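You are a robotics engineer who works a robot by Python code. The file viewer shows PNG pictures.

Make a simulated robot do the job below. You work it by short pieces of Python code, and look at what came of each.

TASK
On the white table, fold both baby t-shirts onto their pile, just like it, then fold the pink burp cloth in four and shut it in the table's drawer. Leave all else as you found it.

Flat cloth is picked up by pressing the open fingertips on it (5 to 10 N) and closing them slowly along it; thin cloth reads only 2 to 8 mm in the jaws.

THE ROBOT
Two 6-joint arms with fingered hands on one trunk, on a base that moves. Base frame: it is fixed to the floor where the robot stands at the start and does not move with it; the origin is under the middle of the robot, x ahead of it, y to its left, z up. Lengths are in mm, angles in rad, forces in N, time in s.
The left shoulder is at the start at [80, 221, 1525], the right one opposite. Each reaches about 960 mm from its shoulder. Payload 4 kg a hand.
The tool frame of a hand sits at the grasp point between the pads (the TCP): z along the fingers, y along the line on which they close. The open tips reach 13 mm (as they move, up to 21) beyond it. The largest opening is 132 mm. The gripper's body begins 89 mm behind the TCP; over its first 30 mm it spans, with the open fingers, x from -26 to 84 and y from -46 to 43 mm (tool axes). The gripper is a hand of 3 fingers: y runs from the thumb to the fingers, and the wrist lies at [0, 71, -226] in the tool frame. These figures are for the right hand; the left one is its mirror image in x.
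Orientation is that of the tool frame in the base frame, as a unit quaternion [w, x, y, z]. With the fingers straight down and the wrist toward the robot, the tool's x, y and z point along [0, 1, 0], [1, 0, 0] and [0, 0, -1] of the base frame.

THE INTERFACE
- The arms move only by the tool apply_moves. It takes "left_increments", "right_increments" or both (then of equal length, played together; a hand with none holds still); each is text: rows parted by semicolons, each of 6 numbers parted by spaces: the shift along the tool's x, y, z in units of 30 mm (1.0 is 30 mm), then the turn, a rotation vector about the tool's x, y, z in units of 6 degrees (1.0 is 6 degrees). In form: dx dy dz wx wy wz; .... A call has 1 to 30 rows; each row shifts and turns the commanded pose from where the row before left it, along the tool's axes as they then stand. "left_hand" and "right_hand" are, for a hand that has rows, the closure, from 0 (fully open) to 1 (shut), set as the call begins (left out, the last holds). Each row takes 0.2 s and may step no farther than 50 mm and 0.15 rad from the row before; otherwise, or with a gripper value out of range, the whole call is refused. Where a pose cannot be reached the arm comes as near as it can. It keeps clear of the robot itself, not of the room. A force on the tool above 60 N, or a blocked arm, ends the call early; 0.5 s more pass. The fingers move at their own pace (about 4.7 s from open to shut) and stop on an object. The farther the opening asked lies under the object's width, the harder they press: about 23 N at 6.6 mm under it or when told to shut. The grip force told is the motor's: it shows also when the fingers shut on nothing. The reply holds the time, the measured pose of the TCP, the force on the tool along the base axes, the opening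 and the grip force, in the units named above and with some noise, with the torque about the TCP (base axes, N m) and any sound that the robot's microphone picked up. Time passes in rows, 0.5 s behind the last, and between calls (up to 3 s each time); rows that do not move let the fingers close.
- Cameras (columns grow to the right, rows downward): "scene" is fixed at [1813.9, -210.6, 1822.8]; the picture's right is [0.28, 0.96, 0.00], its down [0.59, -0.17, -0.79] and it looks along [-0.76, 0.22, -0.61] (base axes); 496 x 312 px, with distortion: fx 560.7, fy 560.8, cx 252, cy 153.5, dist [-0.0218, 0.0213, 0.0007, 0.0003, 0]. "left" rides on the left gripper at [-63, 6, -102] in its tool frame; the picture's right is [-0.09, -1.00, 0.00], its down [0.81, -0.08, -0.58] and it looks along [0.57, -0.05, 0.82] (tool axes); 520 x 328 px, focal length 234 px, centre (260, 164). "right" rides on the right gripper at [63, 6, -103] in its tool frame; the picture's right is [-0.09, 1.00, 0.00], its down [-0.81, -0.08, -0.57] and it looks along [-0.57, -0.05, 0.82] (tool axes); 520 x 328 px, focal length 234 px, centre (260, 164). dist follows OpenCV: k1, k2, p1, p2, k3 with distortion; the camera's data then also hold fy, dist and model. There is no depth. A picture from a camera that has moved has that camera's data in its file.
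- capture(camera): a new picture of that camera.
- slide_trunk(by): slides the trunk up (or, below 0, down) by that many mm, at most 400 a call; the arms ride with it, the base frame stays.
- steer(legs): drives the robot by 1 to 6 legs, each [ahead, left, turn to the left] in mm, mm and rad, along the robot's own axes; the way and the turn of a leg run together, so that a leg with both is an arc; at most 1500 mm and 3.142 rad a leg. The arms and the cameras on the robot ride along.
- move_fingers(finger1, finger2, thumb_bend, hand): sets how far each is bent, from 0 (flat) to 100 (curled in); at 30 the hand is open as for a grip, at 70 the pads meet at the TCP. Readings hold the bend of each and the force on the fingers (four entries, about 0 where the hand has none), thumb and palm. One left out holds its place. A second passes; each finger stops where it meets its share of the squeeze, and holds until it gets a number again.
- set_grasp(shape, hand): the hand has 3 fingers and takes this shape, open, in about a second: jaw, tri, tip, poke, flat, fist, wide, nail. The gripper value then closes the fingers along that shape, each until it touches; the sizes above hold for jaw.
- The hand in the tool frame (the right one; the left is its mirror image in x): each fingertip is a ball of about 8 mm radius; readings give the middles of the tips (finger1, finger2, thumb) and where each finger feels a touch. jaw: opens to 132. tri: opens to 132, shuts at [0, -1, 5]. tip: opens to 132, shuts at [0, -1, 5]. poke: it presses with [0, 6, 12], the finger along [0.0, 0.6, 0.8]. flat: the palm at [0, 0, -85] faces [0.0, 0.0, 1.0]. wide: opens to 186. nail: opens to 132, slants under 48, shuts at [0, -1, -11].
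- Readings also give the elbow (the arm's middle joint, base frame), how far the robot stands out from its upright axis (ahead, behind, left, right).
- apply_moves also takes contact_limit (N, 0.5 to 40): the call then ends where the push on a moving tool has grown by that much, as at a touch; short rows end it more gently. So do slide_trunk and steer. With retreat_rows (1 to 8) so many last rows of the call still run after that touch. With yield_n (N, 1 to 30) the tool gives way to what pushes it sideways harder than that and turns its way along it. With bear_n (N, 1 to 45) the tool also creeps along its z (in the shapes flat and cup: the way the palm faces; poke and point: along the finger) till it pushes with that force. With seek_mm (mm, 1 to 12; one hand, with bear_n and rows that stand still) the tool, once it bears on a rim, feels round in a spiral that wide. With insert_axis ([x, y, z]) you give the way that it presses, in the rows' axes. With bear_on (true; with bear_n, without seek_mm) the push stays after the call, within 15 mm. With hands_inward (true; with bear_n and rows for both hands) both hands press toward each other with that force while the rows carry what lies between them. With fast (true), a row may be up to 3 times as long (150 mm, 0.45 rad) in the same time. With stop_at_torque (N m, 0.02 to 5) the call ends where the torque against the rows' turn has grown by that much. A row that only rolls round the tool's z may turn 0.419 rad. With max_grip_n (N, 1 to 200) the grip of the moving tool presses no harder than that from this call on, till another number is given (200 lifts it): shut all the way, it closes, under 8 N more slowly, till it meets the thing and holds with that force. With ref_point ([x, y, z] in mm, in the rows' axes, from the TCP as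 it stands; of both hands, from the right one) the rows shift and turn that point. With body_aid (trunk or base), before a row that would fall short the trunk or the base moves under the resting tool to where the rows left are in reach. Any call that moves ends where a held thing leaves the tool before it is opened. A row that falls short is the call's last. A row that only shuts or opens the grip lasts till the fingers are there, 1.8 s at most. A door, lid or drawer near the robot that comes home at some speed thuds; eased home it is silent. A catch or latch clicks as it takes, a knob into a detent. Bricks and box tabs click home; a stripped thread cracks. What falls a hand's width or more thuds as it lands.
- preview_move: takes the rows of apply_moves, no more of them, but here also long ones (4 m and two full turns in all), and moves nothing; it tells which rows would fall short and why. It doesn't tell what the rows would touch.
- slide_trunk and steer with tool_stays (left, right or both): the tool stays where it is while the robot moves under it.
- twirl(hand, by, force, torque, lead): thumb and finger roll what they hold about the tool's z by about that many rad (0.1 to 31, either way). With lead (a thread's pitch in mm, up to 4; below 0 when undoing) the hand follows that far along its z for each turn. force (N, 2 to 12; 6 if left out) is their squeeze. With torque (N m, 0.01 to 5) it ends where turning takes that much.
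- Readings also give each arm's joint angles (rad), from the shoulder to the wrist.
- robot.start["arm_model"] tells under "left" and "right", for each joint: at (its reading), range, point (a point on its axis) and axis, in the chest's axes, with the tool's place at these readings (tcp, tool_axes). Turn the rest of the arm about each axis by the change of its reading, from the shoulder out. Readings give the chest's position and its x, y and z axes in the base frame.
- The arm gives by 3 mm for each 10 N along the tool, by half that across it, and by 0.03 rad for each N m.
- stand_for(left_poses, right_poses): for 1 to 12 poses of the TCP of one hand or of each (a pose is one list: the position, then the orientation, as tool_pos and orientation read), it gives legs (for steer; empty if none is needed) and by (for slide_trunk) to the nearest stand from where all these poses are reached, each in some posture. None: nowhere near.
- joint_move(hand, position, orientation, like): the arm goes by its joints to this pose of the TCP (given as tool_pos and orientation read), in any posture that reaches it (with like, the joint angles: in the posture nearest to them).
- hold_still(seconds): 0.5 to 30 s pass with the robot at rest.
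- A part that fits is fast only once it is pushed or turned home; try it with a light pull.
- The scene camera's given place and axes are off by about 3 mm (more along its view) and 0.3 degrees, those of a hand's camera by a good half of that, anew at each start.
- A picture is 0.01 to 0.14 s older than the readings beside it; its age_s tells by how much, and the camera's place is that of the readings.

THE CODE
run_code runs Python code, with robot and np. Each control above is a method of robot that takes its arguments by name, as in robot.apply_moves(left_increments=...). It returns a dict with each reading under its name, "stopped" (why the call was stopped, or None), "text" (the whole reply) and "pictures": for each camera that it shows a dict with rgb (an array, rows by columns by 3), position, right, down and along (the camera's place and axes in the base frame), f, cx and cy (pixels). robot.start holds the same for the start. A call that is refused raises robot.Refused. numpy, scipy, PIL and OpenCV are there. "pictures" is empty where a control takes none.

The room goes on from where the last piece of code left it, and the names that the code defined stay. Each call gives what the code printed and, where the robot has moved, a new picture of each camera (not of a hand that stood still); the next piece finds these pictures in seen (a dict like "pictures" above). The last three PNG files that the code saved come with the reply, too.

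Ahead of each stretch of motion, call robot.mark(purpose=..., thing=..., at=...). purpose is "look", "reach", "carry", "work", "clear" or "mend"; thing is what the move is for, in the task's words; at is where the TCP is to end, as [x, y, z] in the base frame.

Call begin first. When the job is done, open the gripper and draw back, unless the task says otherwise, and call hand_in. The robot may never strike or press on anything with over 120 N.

Request:
begin()

```text
The code runs in /workdir/runs/start0.
t: 0.0
left_tool_pos: [595.0, 332.8, 895.9]
left_orientation: [0.0, 0.707, 0.707, 0.0]
left_wrist_force: [0.0, 0.0, 0.0]
left_moment: [0.0, 0.0, 0.0]
left_width: 131.9
left_gripper_force: 0.1
left_shape: jaw
left_bend: [30.0, 30.0, 30.0]
left_finger forces: [0.0, 0.0, 0.0, 0.0, 0.1, 0.1]
left_fingertips: [[-11.8, 74.5, 4.8], [11.9, 74.0, 5.0], [-0.4, -75.1, 3.9]]
left_joint angles: [0.188, 0.756, 0.0, 0.461, -0.127, -1.901, -0.187]
left_elbow: [360.0, 274.0, 1278.0]
right_tool_pos: [574.4, -116.8, 896.4]
right_orientation: [0.001, 0.708, 0.706, -0.001]
right_wrist_force: [0.0, 0.0, 0.0]
right_moment: [0.0, 0.0, 0.0]
right_width: 131.9
right_gripper_force: 0.1
right_shape: jaw
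right_bend: [30.0, 30.0, 30.0]
right_finger forces: [0.1, 0.0, 0.0, 0.0, 0.0, 0.1]
right_fingertips: [[12.1, 74.3, 4.8], [-11.6, 74.5, 4.3], [0.5, -75.0, 4.1]]
right_joint angles: [-0.183, 0.613, 0.0, 0.724, 0.129, -2.021, 0.201]
right_elbow: [323.0, -176.0, 1240.0]
trunk travel left (down, up): [-778.0, 62.0]
robot x, y, heading: [-4.2, -0.3, -0.003]
stands out: [720.0, 290.0, 380.0, 300.0]
chest position: [5.4, 0.9, 1525.0]
chest axes: [[1.0, 0.0, -0.0035], [0.0, 1.0, -0.0006], [0.0035, 0.0006, 1.0]]
at 0 s; pictures: scene, right, left
```

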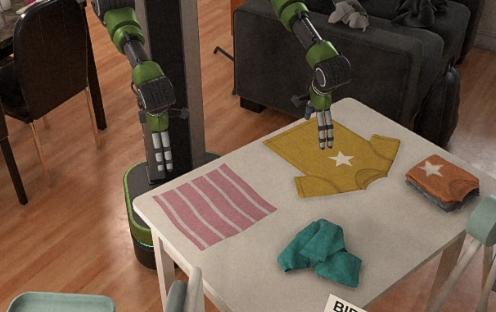

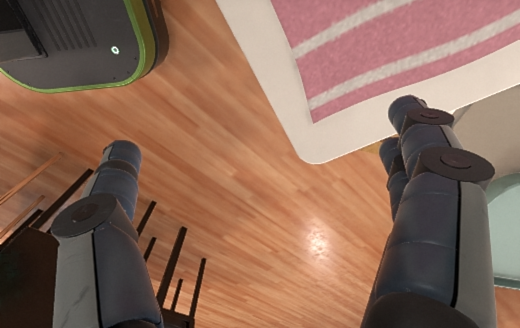

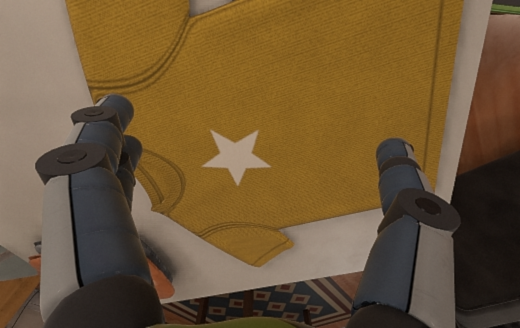

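```python
import numpy as np, cv2
from PIL import Image
print(robot.start.keys())
for k,v in robot.start['pictures'].items():
    print(k,{a:(b if a!='rgb' else b.shape) for a,b in v.items()})
print(robot.start['arm_model'])
def save(img,name,s=3,box=None):
    im=Image.fromarray(img)
    if box: im=im.crop(box)
    im=im.resize((int(im.width*s),int(im.height*s)),Image.BICUBIC); im.save(name)
P=robot.start['pictures']
save(P['scene']['rgb'],'scene.png',3.5)
save(P['scene']['rgb'],'pile.png',10,(380,130,496,230))
print([a for a in dir(robot) if not a.startswith('_')])
```

```text
dict_keys(['stopped', 'text', 't', 'left_tool_pos', 'left_orientation', 'left_wrist_force', 'left_moment', 'left_width', 'left_gripper_force', 'left_shape', 'left_bend', 'left_finger forces', 'left_fingertips', 'left_joint angles', 'left_elbow', 'right_tool_pos', 'right_orientation', 'right_wrist_force', 'right_moment', 'right_width', 'right_gripper_force', 'right_shape', 'right_bend', 'right_finger forces', 'right_fingertips', 'right_joint angles', 'right_elbow', 'trunk travel left (down, up)', 'robot x, y, heading', 'stands out', 'chest position', 'chest axes', 'pictures', 'arm_model'])
scene {'position': array([1813.9, -210.6, 1822.8]), 'right': array([0.2759, 0.9612, 0.    ]), 'down': array([ 0.5865, -0.1683, -0.7923]), 'along': array([-0.7615,  0.2186, -0.6101]), 'f': 560.7, 'cx': 252.0, 'cy': 153.5, 'fy': 560.8, 'dist': array([-0.0218,  0.0213,  0.0007,  0.0003,  0.    ]), 'model': 'radial', 'age_s': 0.016, 'rgb': (312, 496, 3)}
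right {'position': array([579.8, -53.6, 998.5]), 'right': array([ 0.9957, -0.0923,  0.    ]), 'down': array([-0.0754, -0.8124,  0.5783]), 'along': array([-0.0534, -0.5758, -0.8158]), 'f': 234.4, 'cx': 260.0, 'cy': 164.0, 'age_s': 0.037, 'rgb': (328, 520, 3)}
left {'position': array([601. , 269.5, 999. ]), 'right': array([-9.955e-01, -9.430e-02,  6.000e-04]), 'down': array([-0.0768,  0.8151,  0.5743]), 'along': array([-0.0546,  0.5717, -0.8186]), 'f': 234.4, 'cx': 260.0, 'cy': 164.0, 'age_s': 0.046, 'rgb': (328, 520, 3)}
{'left': {'at': [0.18902, 0.75555, 0.0, 0.46147, -0.12811, -1.90101, -0.18727], 'range': [[-1.8675, 1.8675], [-1.15192, 2.16421], [0.0, 0.0], [0.03491, 2.56563], [-2.86234, 2.86234], [-2.00713, 2.00713], [-3.00197, 3.00197]], 'point': [[74.3, 219.8, 104.2], [74.6, 219.9, 0.5], [150.7, 234.4, -81.1], [355.2, 273.5, -245.4], [443.4, 290.4, -318.5], [657.9, 331.5, -398.3], [613.3, 331.5, -452.2]], 'axis': [[-0.0035, -0.0006, 1.0], [0.1879, -0.9822, 0.0001], [0.0, 0.0, 0.0], [0.1879, -0.9822, 0.0001], [-0.9226, -0.1765, 0.343], [0.1433, -0.9824, -0.12], [0.6379, -0.001, 0.7701]], 'slides': [False, False, False, False, False, False, False], 'tcp': [588.7, 331.7, -624.4], 'tool_axes': [[0.0001, 1.0, 0.0012], [1.0, -0.0001, 0.0063], [0.0063, 0.0012, -1.0]]}, 'right': {'at': [-0.18309, 0.61331, 0.0, 0.72431, 0.12881, -2.02127, 0.20001], 'range': [[-1.8675, 1.8675], [-1.15192, 2.16421], [0.0, 0.0], [0.03491, 2.56563], [-2.86234, 2.86234], [-2.00713, 2.00713], [-3.00197, 3.00197]], 'point': [[74.3, -221.8, 103.9], [74.6, -221.8, 0.3], [138.6, -209.9, -91.5], [318.4, -176.6, -283.7], [414.6, -158.8, -345.5], [637.3, -117.6, -398.5], [592.7, -117.6, -452.4]], 'axis': [[0.0035, 0.0006, -1.0], [0.1821, -0.9833, 0.0], [0.0, 0.0, 0.0], [0.1821, -0.9833, 0.0], [0.9575, 0.1773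, -0.2277], [0.1518, -0.9805, -0.1251], [-0.6378, -0.0005, -0.7702]], 'slides': [False, False, False, False, False, False, False], 'tcp': [568.1, -117.9, -624.6], 'tool_axes': [[0.0012, 1.0, -0.0017], [1.0, -0.0012, 0.0064], [0.0064, -0.0017, -1.0]]}}
['Refused', 'start']
at 0 s; pictures: scene.png, pile.png
```

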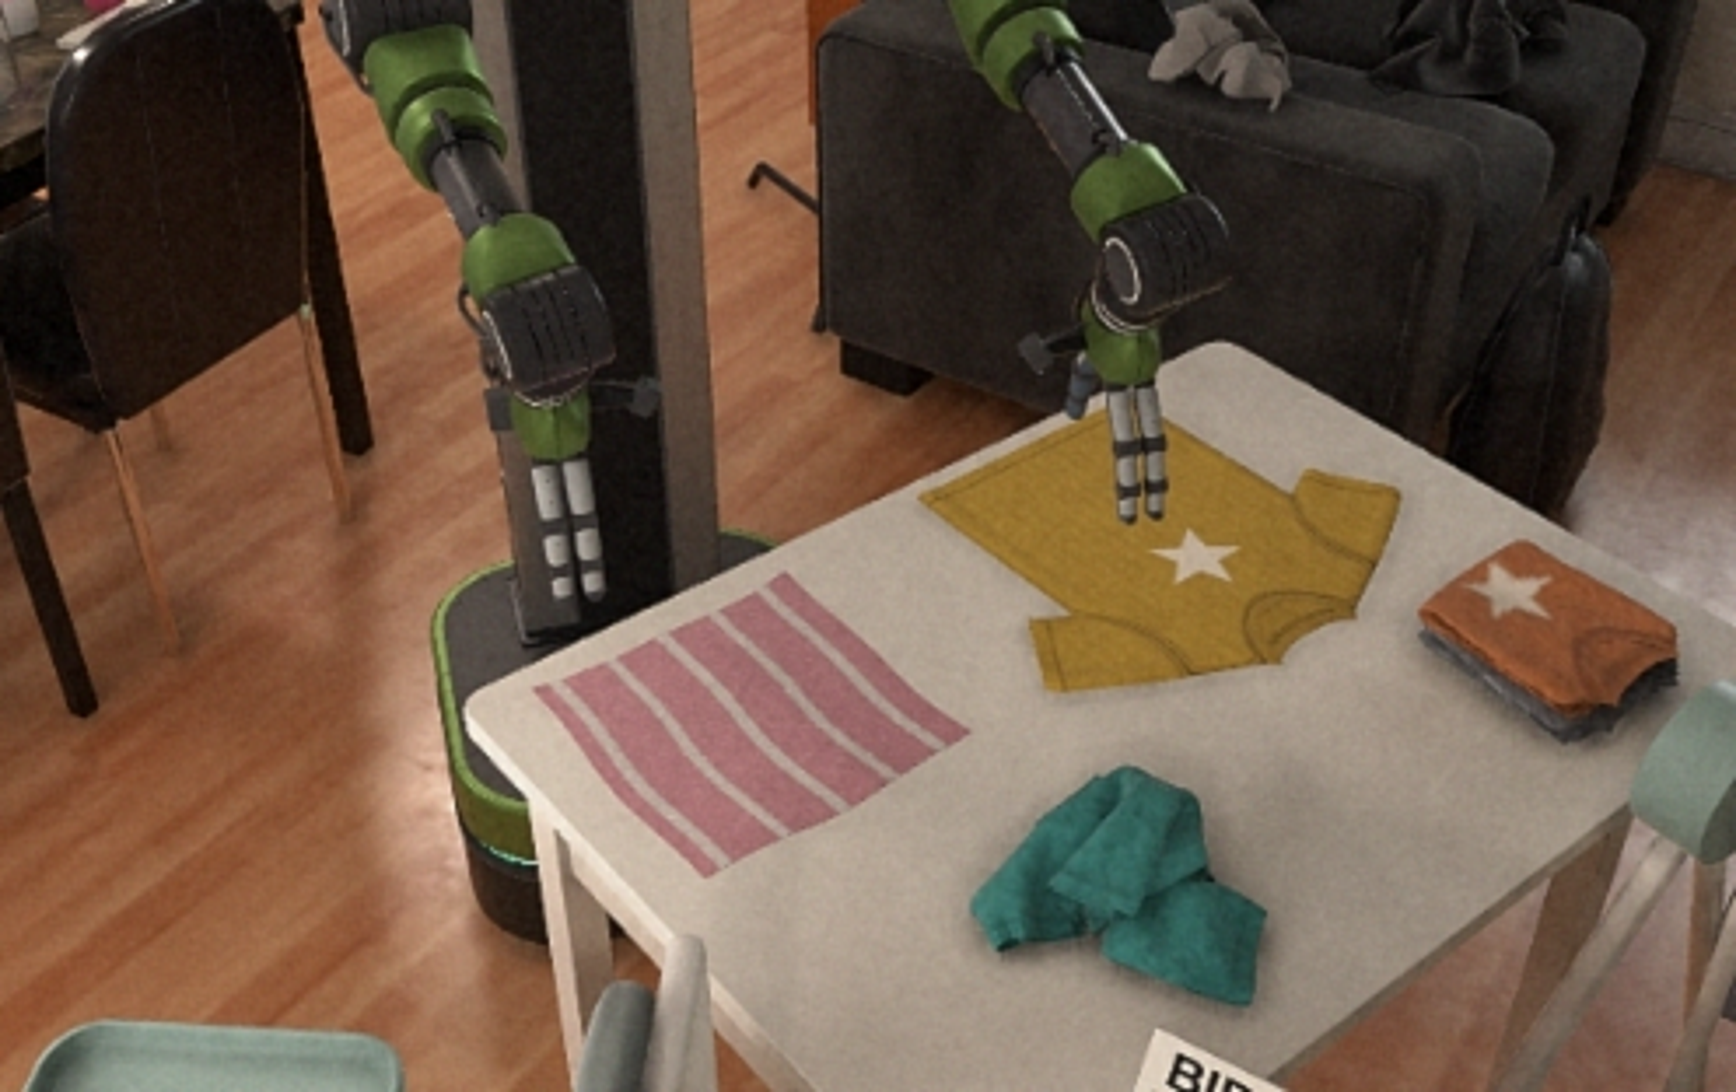

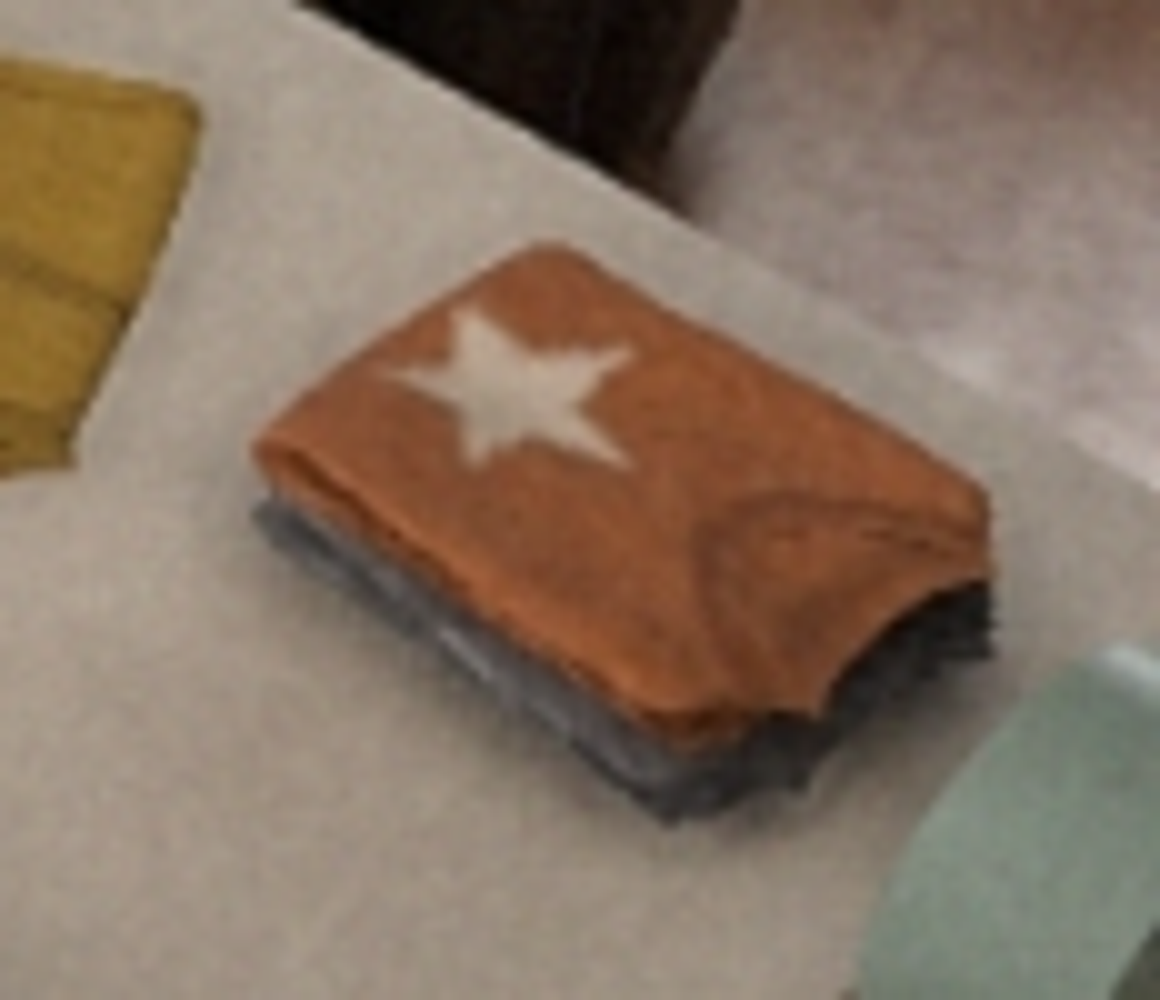

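```python
def ray(c,u,v):
    if 'dist' in c:
        K=np.array([[c['f'],0,c['cx']],[0,c.get('fy',c['f']),c['cy']],[0,0,1]])
        x,y=cv2.undistortPoints(np.array([[[u,v]]],float),K,np.array(c['dist'],float))[0,0]
    else:
        x,y=(u-c['cx'])/c['f'],(v-c['cy'])/c['f']
    d=np.array(c['along'])+x*np.array(c['right'])+y*np.array(c['down'])
    return np.array(c['position'],float),d/np.linalg.norm(d)
def onz(c,u,v,z):
    o,d=ray(c,u,v); return o+d*(z-o[2])/d[2]
def tri(*obs):
    A=np.zeros((3,3));b=np.zeros(3);R=[]
    for c,u,v in obs:
        o,d=ray(c,u,v);M=np.eye(3)-np.outer(d,d);A+=M;b+=M@o;R.append((o,M))
    p=np.linalg.solve(A,b)
    return p.round(1),[round(float(np.linalg.norm(M@(p-o))),1) for o,M in R]
def proj(c,pts):
    pts=np.asarray(pts,float);q=pts-np.array(c['position'])
    z=q@np.array(c['along']);x=q@np.array(c['right'])/z;y=q@np.array(c['down'])/z
    if 'dist' in c:
        k1,k2,p1,p2,k3=c['dist'];r2=x*x+y*y;f=1+k1*r2+k2*r2**2+k3*r2**3
        x,y=x*f+2*p1*x*y+p2*(r2+2*x*x),y*f+p1*(r2+2*y*y)+2*p2*x*y
    u=c['f']*x+c['cx'];v=c.get('fy',c['f'])*y+c['cy']
    u=np.where(z>1,u,-1e4)
    return np.stack([u,v],-1)
def top(c,z,xr=(350,1200),yr=(-250,750),s=1.3,name=None,grid=50,marks=None,gain=1.0):
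    # up = +x, left = +y
    H=int((xr[1]-xr[0])*s);W=int((yr[1]-yr[0])*s)
    X=xr[1]-(np.arange(H))/s;Y=yr[1]-(np.arange(W))/s
    G=np.stack([np.repeat(X[:,None],W,1),np.repeat(Y[None],H,0),np.full((H,W),z)],-1)
    uv=proj(c,G).astype(np.float32)
    im=cv2.remap(c['rgb'],uv[...,0],uv[...,1],cv2.INTER_CUBIC)
    im=np.clip(im.astype(float)*gain,0,255).astype(np.uint8)
    if grid:
        ov=im.copy()
        for x in range(int(np.ceil(xr[0]/grid))*grid,xr[1]+1,grid):
            r=int((xr[1]-x)*s);cv2.line(ov,(0,r),(W,r),(0,0,255),1)
        for y in range(int(np.ceil(yr[0]/grid))*grid,yr[1]+1,grid):
            r=int((yr[1]-y)*s);cv2.line(ov,(r,0),(r,H),(0,0,255),1)
        im=cv2.addWeighted(im,0.8,ov,0.2,0)
        for x in range(int(np.ceil(xr[0]/grid))*grid,xr[1]+1,grid):
            r=int((xr[1]-x)*s);cv2.putText(im,str(x),(2,r-2),0,0.45,(255,255,0),1)
        for y in range(int(np.ceil(yr[0]/grid))*grid,yr[1]+1,grid):
            r=int((yr[1]-y)*s);cv2.putText(im,str(y),(r+2,12),0,0.45,(255,255,0),1)
    for m in (marks or []):
        cv2.circle(im,(int((yr[1]-m[1])*s),int((xr[1]-m[0])*s)),4,(255,0,0),-1)
    if name: Image.fromarray(im).save(name)
    return im
S=P['scene']
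print(tri((S,533/3.5-.5,689/3.5-.5),(P['right'],313,123)))
print(tri((S,1197/3.5-.5,557/3.5-.5),(P['left'],237,157)))
print(tri((S,1400/3.5-.5,488/3.5-.5),(P['left'],259,267)))
print(tri((S,1307/3.5-.5,469/3.5-.5),(P['left'],294,245)))
save(P['left']['rgb'],'l.png',3);save(P['right']['rgb'],'r.png',3)
```

```text
(array([ 623.9, -159.4,  781.9]), [1.5, 1.5])
(array([612.8, 414.4, 781.5]), [0.0, 0.0])
(array([568.1, 631.8, 779.2]), [0.6, 0.6])
(array([522.6, 561.2, 783.6]), [0.0, 0.0])
at 0 s; pictures: l.png, r.png
```

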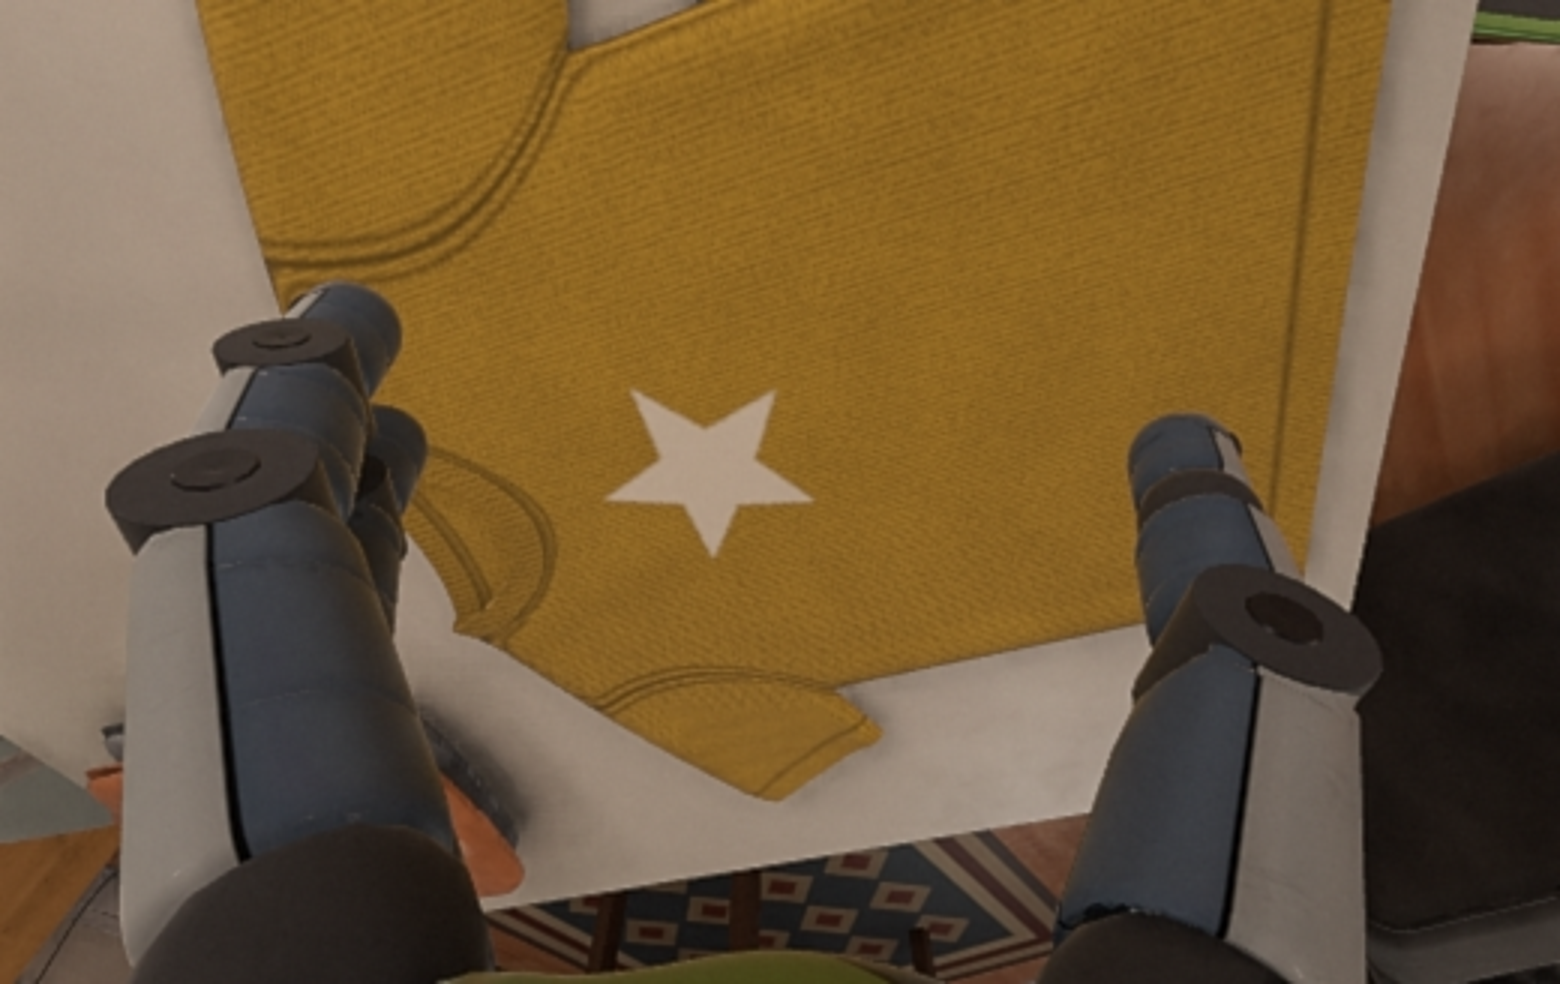

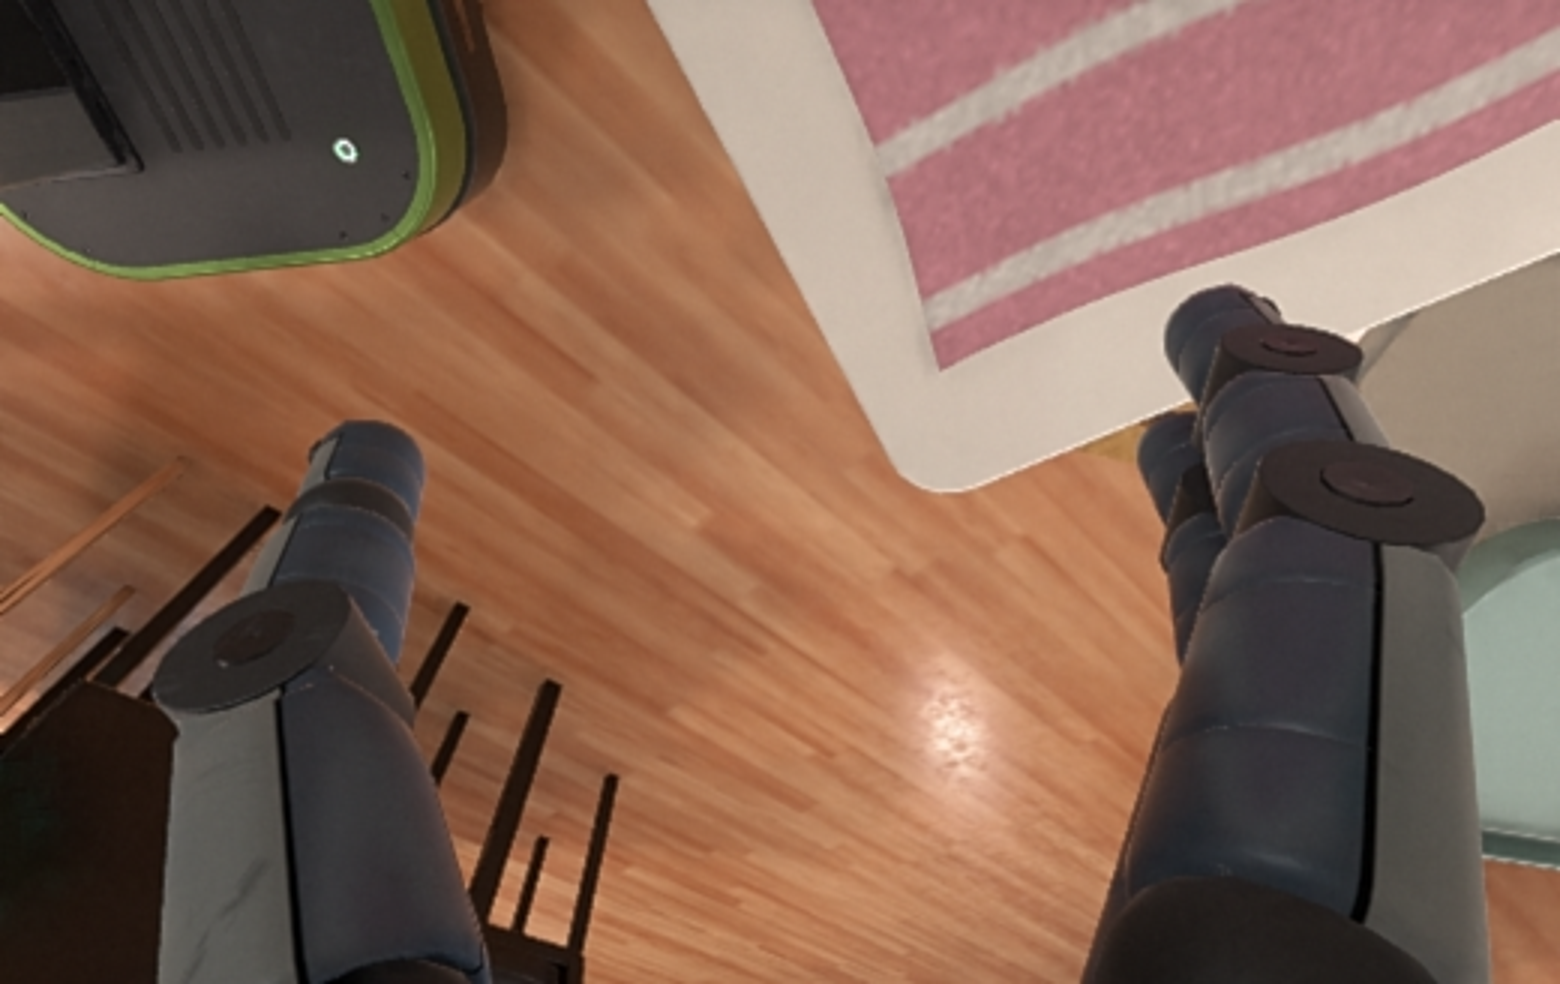

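```python
def avg(cam,n=6):
    cs=[robot.capture(camera=cam)['pictures'][cam] for i in range(n)]
    c=dict(cs[-1]);c['rgb']=np.mean([x['rgb'].astype(float) for x in cs],0).astype(np.uint8);return c
r=robot.capture(camera='scene');print(r['text'])
S=avg('scene')
ZT=780
top(S,ZT,(300,1350),(-300,900),1.2,'top.png',gain=1.2)
top(P['left'],ZT,(350,900),(150,800),1.6,'topl.png',gain=1.2)
top(S,ZT+30,(650,1000),(500,800),3,'topp.png',gain=1.2);
```

```text
taken
at 0 s; pictures: top.png, topl.png, topp.png
```

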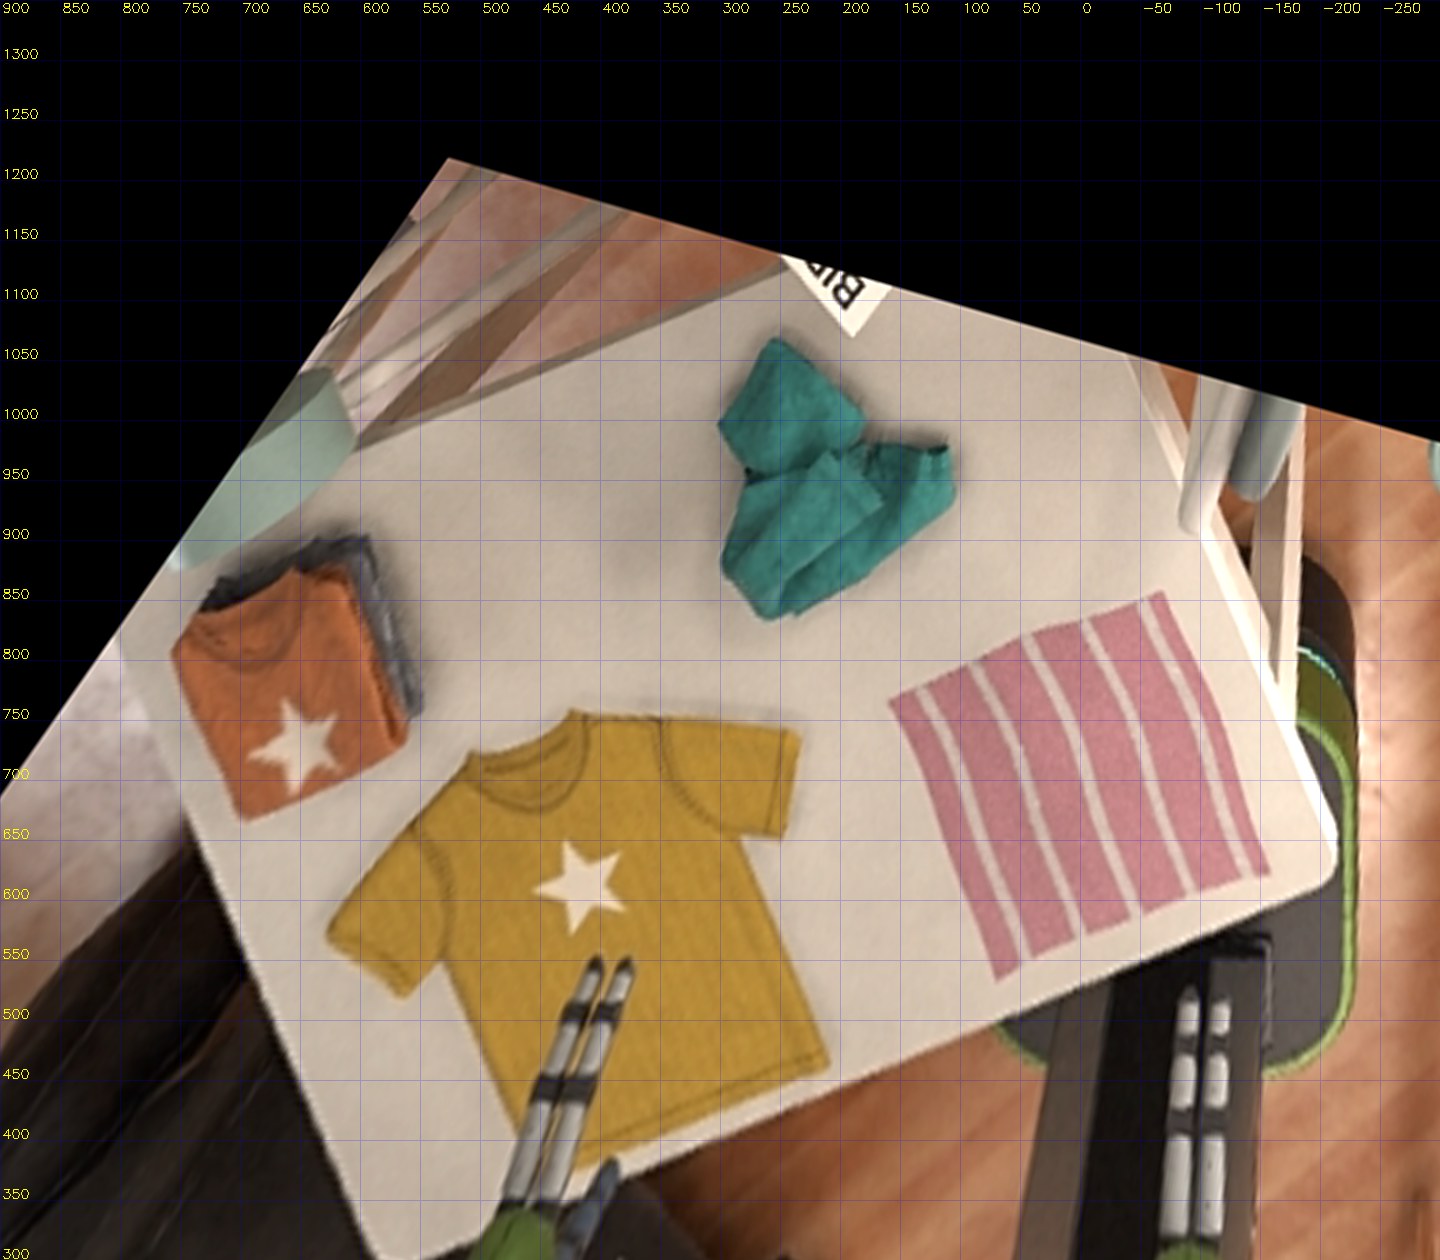

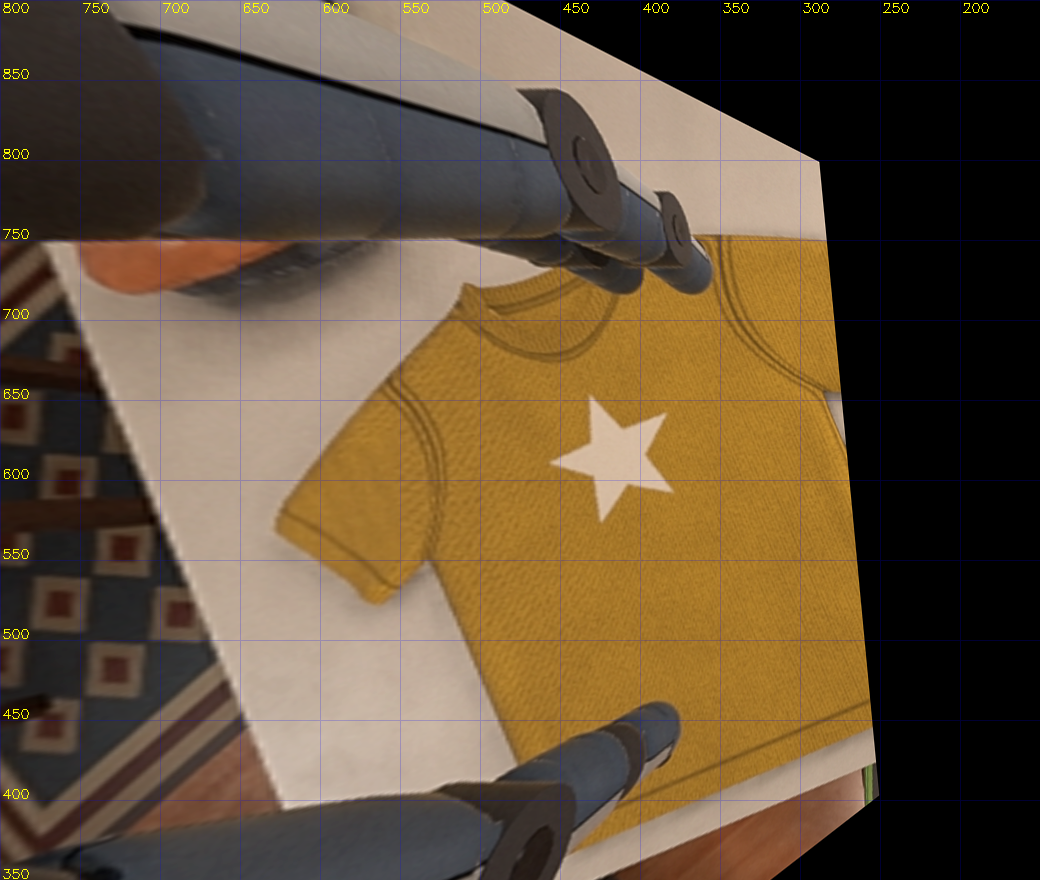

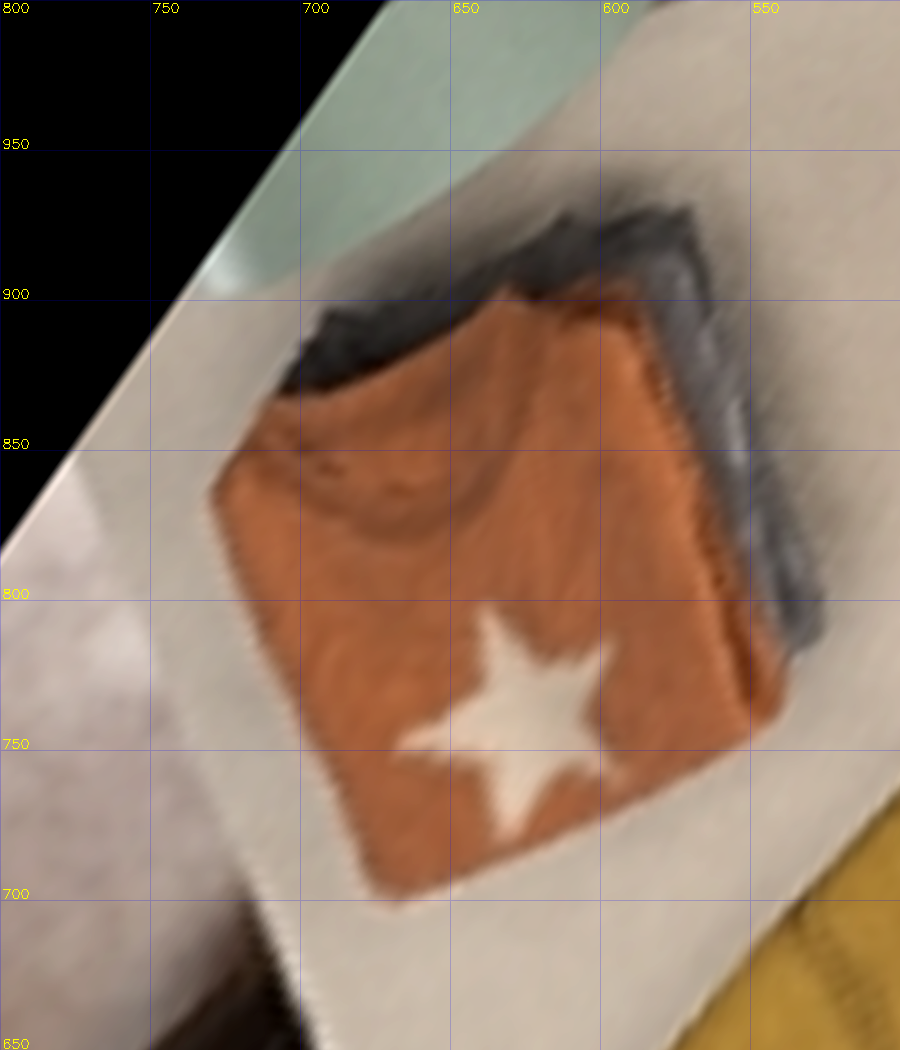

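```python
TH=np.radians(22.5)
U=np.array([np.cos(TH),np.sin(TH),0]);V=np.array([-np.sin(TH),np.cos(TH),0]);Z=np.array([0,0,1.])
RT=np.stack([U,V,Z],1)
def B(p): return RT@np.asarray(p,float)      # table axes -> base
def T(p): return RT.T@np.asarray(p,float)
def topt(c,z,ur=(450,1200),vr=(-500,480),s=1.4,name=None,grid=50,marks=None,gain=1.2):
    c2=dict(c)
    for k in('position','right','down','along'): c2[k]=T(c[k])
    return top(c2,z,ur,vr,s,name,grid,marks,gain)
S=avg('scene',10);L0=avg('left',6)
topt(S,781,name='top.png')
save(L0['rgb'],'l.png',6,(110,130,330,310))
save(S['rgb'],'teal.png',10,(265,205,375,300))
for n,(a,b,z) in dict(sofafoot=(843,372,0),sofafoot2=(905,397,0),sofafoot3=(935,375,0),chairleg=(85,715,0),tleg=(358,455,0),chair2=(345,520,0),chair3=(178,650,0),bag=(1500,520,0)).items():
    print(n,T(onz(S,a/3.5,b/3.5,z)).round())
```

```text
sofafoot [-661.  822.    0.]
sofafoot2 [-535.  856.    0.]
sofafoot3 [-555.  939.    0.]
chairleg [-624. -514.    0.]
tleg [-954.   59.    0.]
chair2 [-807.  -36.   -0.]
chair3 [-675. -360.   -0.]
bag [ 303. 1359.    0.]
at 0 s; pictures: top.png, l.png, teal.png
```

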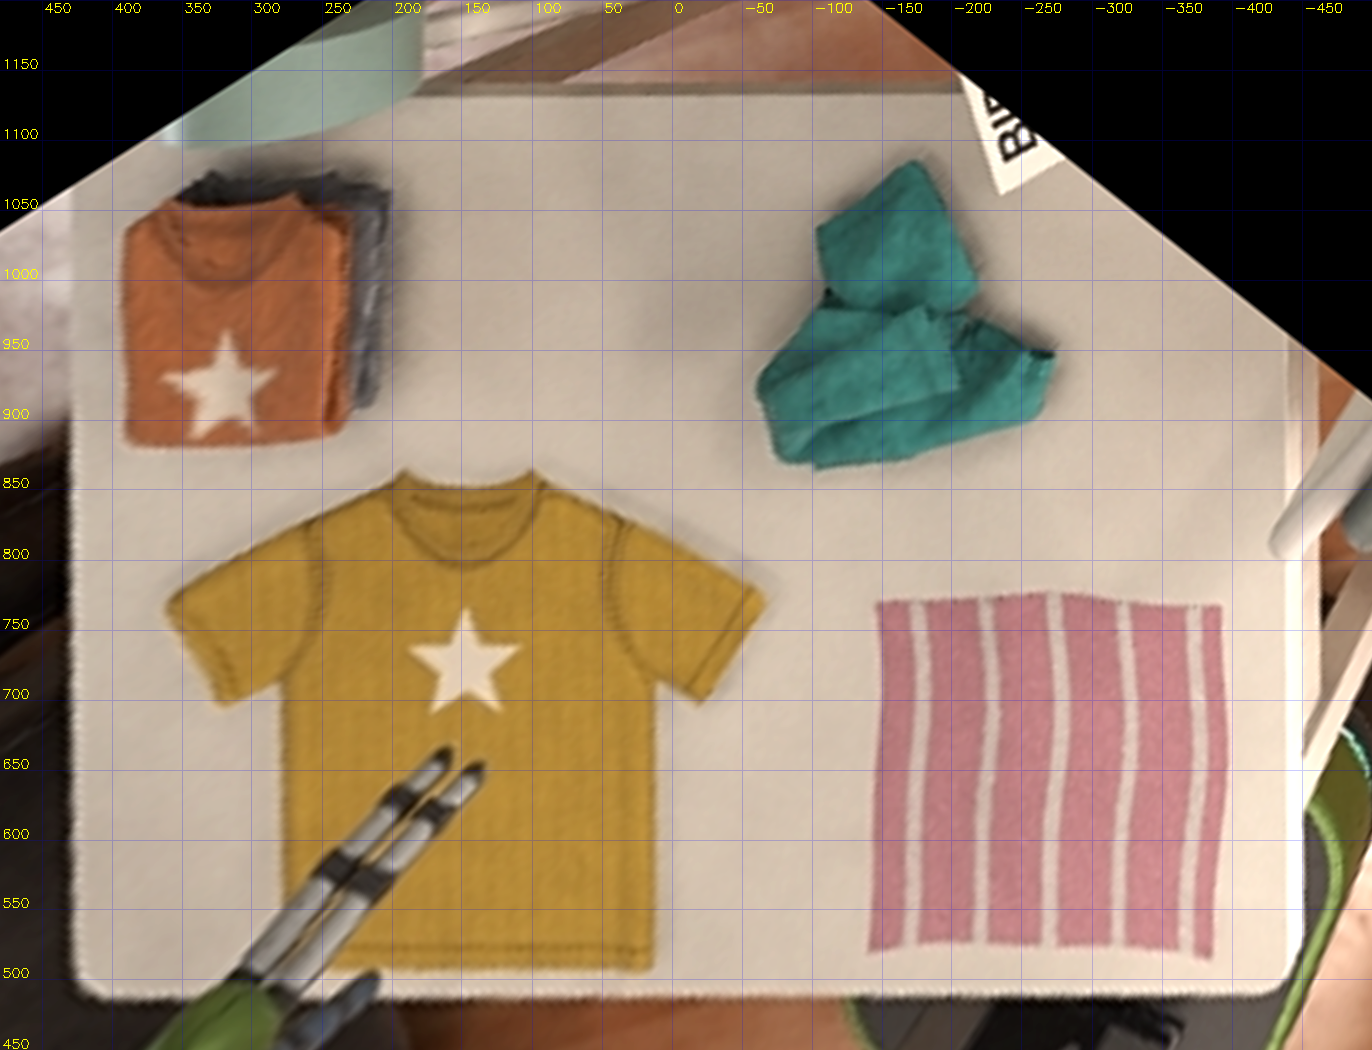

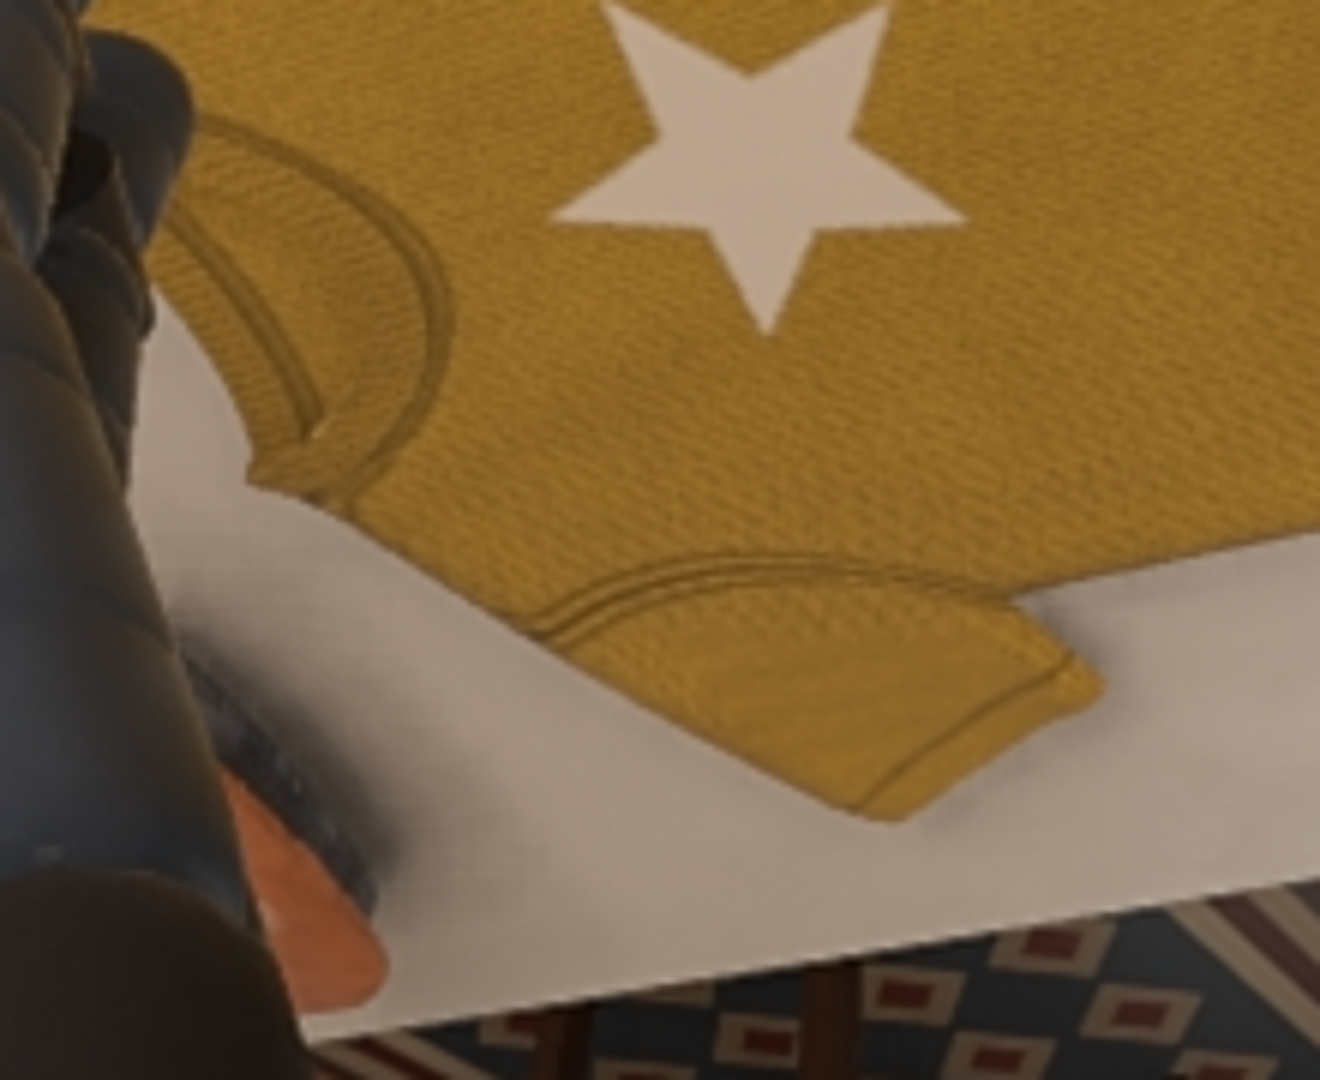

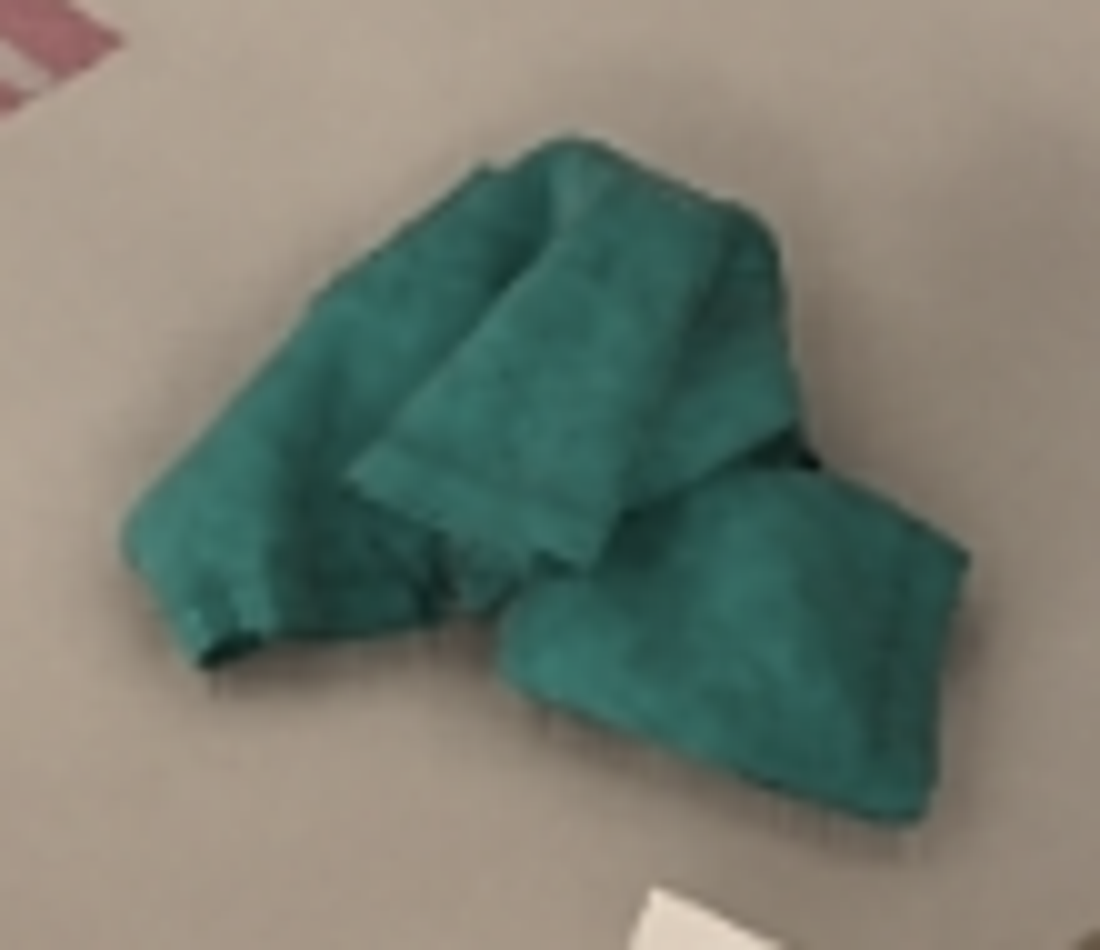

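```python
from scipy.spatial.transform import Rotation as Rot, Slerp
from scipy.optimize import least_squares
AM=robot.start['arm_model']
def fk(h,q):
    m=AM[h];R=np.eye(3);t=np.zeros(3);pts=[]
    for i in range(7):
        a=np.array(m['axis'][i]);p=np.array(m['point'][i])
        pts.append(R@p+t)
        if np.linalg.norm(a)<.5: continue
        Ri=Rot.from_rotvec(a/np.linalg.norm(a)*(q[i]-m['at'][i])).as_matrix()
        t=t+R@(p-Ri@p);R=R@Ri
    return R@np.array(m['tcp'])+t,R@np.array(m['tool_axes']).T,pts
IDX=[0,1,3,4,5,6]
def ik(h,p,R,q0):
    rg=np.array(AM[h]['range'])[IDX]
    def f(x):
        q=np.zeros(7);q[IDX]=x;a,b,_=fk(h,q)
        return np.r_[(a-p),200*Rot.from_matrix(b@R.T).as_rotvec()]
    x0=np.clip(np.array(q0)[IDX],rg[:,0]+1e-3,rg[:,1]-1e-3)
    s=least_squares(f,x0,bounds=(rg[:,0],rg[:,1]),max_nfev=60)
    q=np.zeros(7);q[IDX]=s.x
    return q,np.linalg.norm(s.fun)
def ori(yaw,tu=0,tv=0):
    # table axes. yaw: direction of tool y (deg from u toward v); tu: fingers lean to point toward +u; tv: toward +v
    a=np.radians(yaw);y=np.array([np.cos(a),np.sin(a),0]);z=np.array([0,0,-1.]);x=np.cross(y,z)
    R=np.stack([x,y,z],1)
    return Rot.from_rotvec(np.radians([tv,-tu,0])).as_matrix()@R
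def chk(h,poses,stand,q0=None,verbose=True):
    # stand: (u,v,chest z, heading deg in table axes)
    Rs=Rot.from_euler('z',stand[3],degrees=True).as_matrix();o=np.array([stand[0],stand[1],stand[2]])+Rs@np.array([9,0,0])
    q=q0 if q0 is not None else AM[h]['at'];out=[]
    for p,R in poses:
        q,e=ik(h,Rs.T@(np.array(p,float)-o),Rs.T@R,q);out.append((q,e))
        if verbose: print(h,np.round(p),np.round(q[IDX],2),'err %.1f'%e)
    return out
for st in [(200,130,1400,0),(200,130,1300,0)]:
  print(st)
  for h,sg in(('left',1),('right',-1)):
    chk(h,[((815,148+sg*120,790),ori(sg*y)) for y in (45,90,120,150,170)],st)
    chk(h,[((800,148+sg*120,1000),ori(sg*90,20)),((750,148+sg*120,1150),ori(sg*90,45)),((650,148+sg*120,950),ori(sg*90,45)),((530,148+sg*120,800),ori(sg*90,45)),((530,148+sg*120,790),ori(sg*90,0))],st)
```

```text
(200, 130, 1400, 0)
left [815 268 790] [-0.06  0.64  0.72  0.52 -1.84  0.86] err 0.0
left [815 268 790] [-0.02  0.43  1.07  0.7  -1.51  1.54] err 0.0
left [815 268 790] [-0.04  0.32  1.24  0.62 -1.21  2.02] err 0.0
left [815 268 790] [-0.1   0.25  1.34  0.33 -0.96  2.62] err 0.0
left [815 268 790] [-0.12  0.23  1.36  0.11 -0.9   3.  ] err 13.0
left [ 800  268 1000] [-0.03  0.27  1.91  0.7  -1.75  1.75] err 0.0
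left [ 750  268 1150] [-0.04  0.16  2.44  0.68 -1.74  1.74] err 0.0
left [650 268 950] [-0.06 -0.46  2.32  0.73 -1.16  1.28] err 0.0
left [530 268 800] [-0.13 -0.75  2.01  1.05 -0.71  0.77] err 0.0
left [530 268 790] [-0.05 -0.36  1.98  0.7  -1.58  1.64] err 0.0
right [815  28 790] [-0.12  0.66  0.69  0.54 -1.79  0.91] err 0.0
right [815  28 790] [-0.09  0.44  1.06  0.7  -1.46  1.6 ] err 0.0
right [815  28 790] [-0.12  0.33  1.23  0.59 -1.17  2.08] err 0.0
right [815  28 790] [-0.18  0.26  1.32  0.27 -0.94  2.71] err 0.0
right [815  28 790] [-0.17  0.25  1.33  0.13 -0.88  3.  ] err 24.8
right [ 800   28 1000] [-0.11  0.27  1.9   0.66 -1.71  1.81] err 0.0
right [ 750   28 1150] [-0.16  0.17  2.43  0.59 -1.7   1.79] err 0.0
right [650  28 950] [-0.23 -0.44  2.31  0.61 -1.06  1.43] err 0.0
right [530  28 800] [-0.52 -0.72  2.    0.77 -0.43  1.22] err 0.0
right [530  28 790] [-0.2  -0.35  1.97  0.68 -1.49  1.76] err 0.0
(200, 130, 1300, 0)
left [815 268 790] [-0.06  0.57  1.09  0.59 -2.01  1.07] err 28.4
left [815 268 790] [-0.02  0.42  1.37  0.71 -1.73  1.74] err 0.0
left [815 268 790] [-0.04  0.33  1.52  0.58 -1.45  2.18] err 0.0
left [815 268 790] [-0.1   0.26  1.61  0.28 -1.24  2.71] err 0.0
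left [815 268 790] [-0.12  0.24  1.63  0.11 -1.18  3.  ] err 18.0
left [ 800  268 1000] [-0.03  0.42  2.01  0.75 -1.95  1.94] err 0.0
left [ 750  268 1150] [-0.04  0.46  2.48  0.76 -2.    1.98] err 0.0
left [650 268 950] [-0.05 -0.34  2.55  0.67 -1.44  1.51] err 0.0
left [530 268 800] [-0.13 -0.83  2.34  0.85 -0.86  1.05] err 0.0
left [530 268 790] [-0.05 -0.34  2.26  0.72 -1.81  1.84] err 0.0
right [815  28 790] [-0.12  0.59  1.08  0.61 -2.01  1.12] err 18.2
right [815  28 790] [-0.09  0.43  1.36  0.7  -1.69  1.79] err 0.0
right [815  28 790] [-0.12  0.33  1.51  0.55 -1.41  2.24] err 0.0
right [815  28 790] [-0.18  0.28  1.59  0.23 -1.21  2.79] err 0.0
right [815  28 790] [-0.18  0.26  1.61  0.12 -1.17  3.  ] err 30.6
right [ 800   28 1000] [-0.11  0.43  2.01  0.7  -1.91  1.98] err 0.0
right [ 750   28 1150] [-0.16  0.46  2.47  0.64 -1.98  1.99] err 0.0
right [650  28 950] [-0.23 -0.32  2.54  0.54 -1.36  1.64] err 0.0
right [530  28 800] [-0.52 -0.8   2.33  0.52 -0.63  1.52] err 0.0
right [530  28 790] [-0.2  -0.33  2.25  0.69 -1.72  1.95] err 0.0
at 0 s; pictures: none, as the robot has not moved
```

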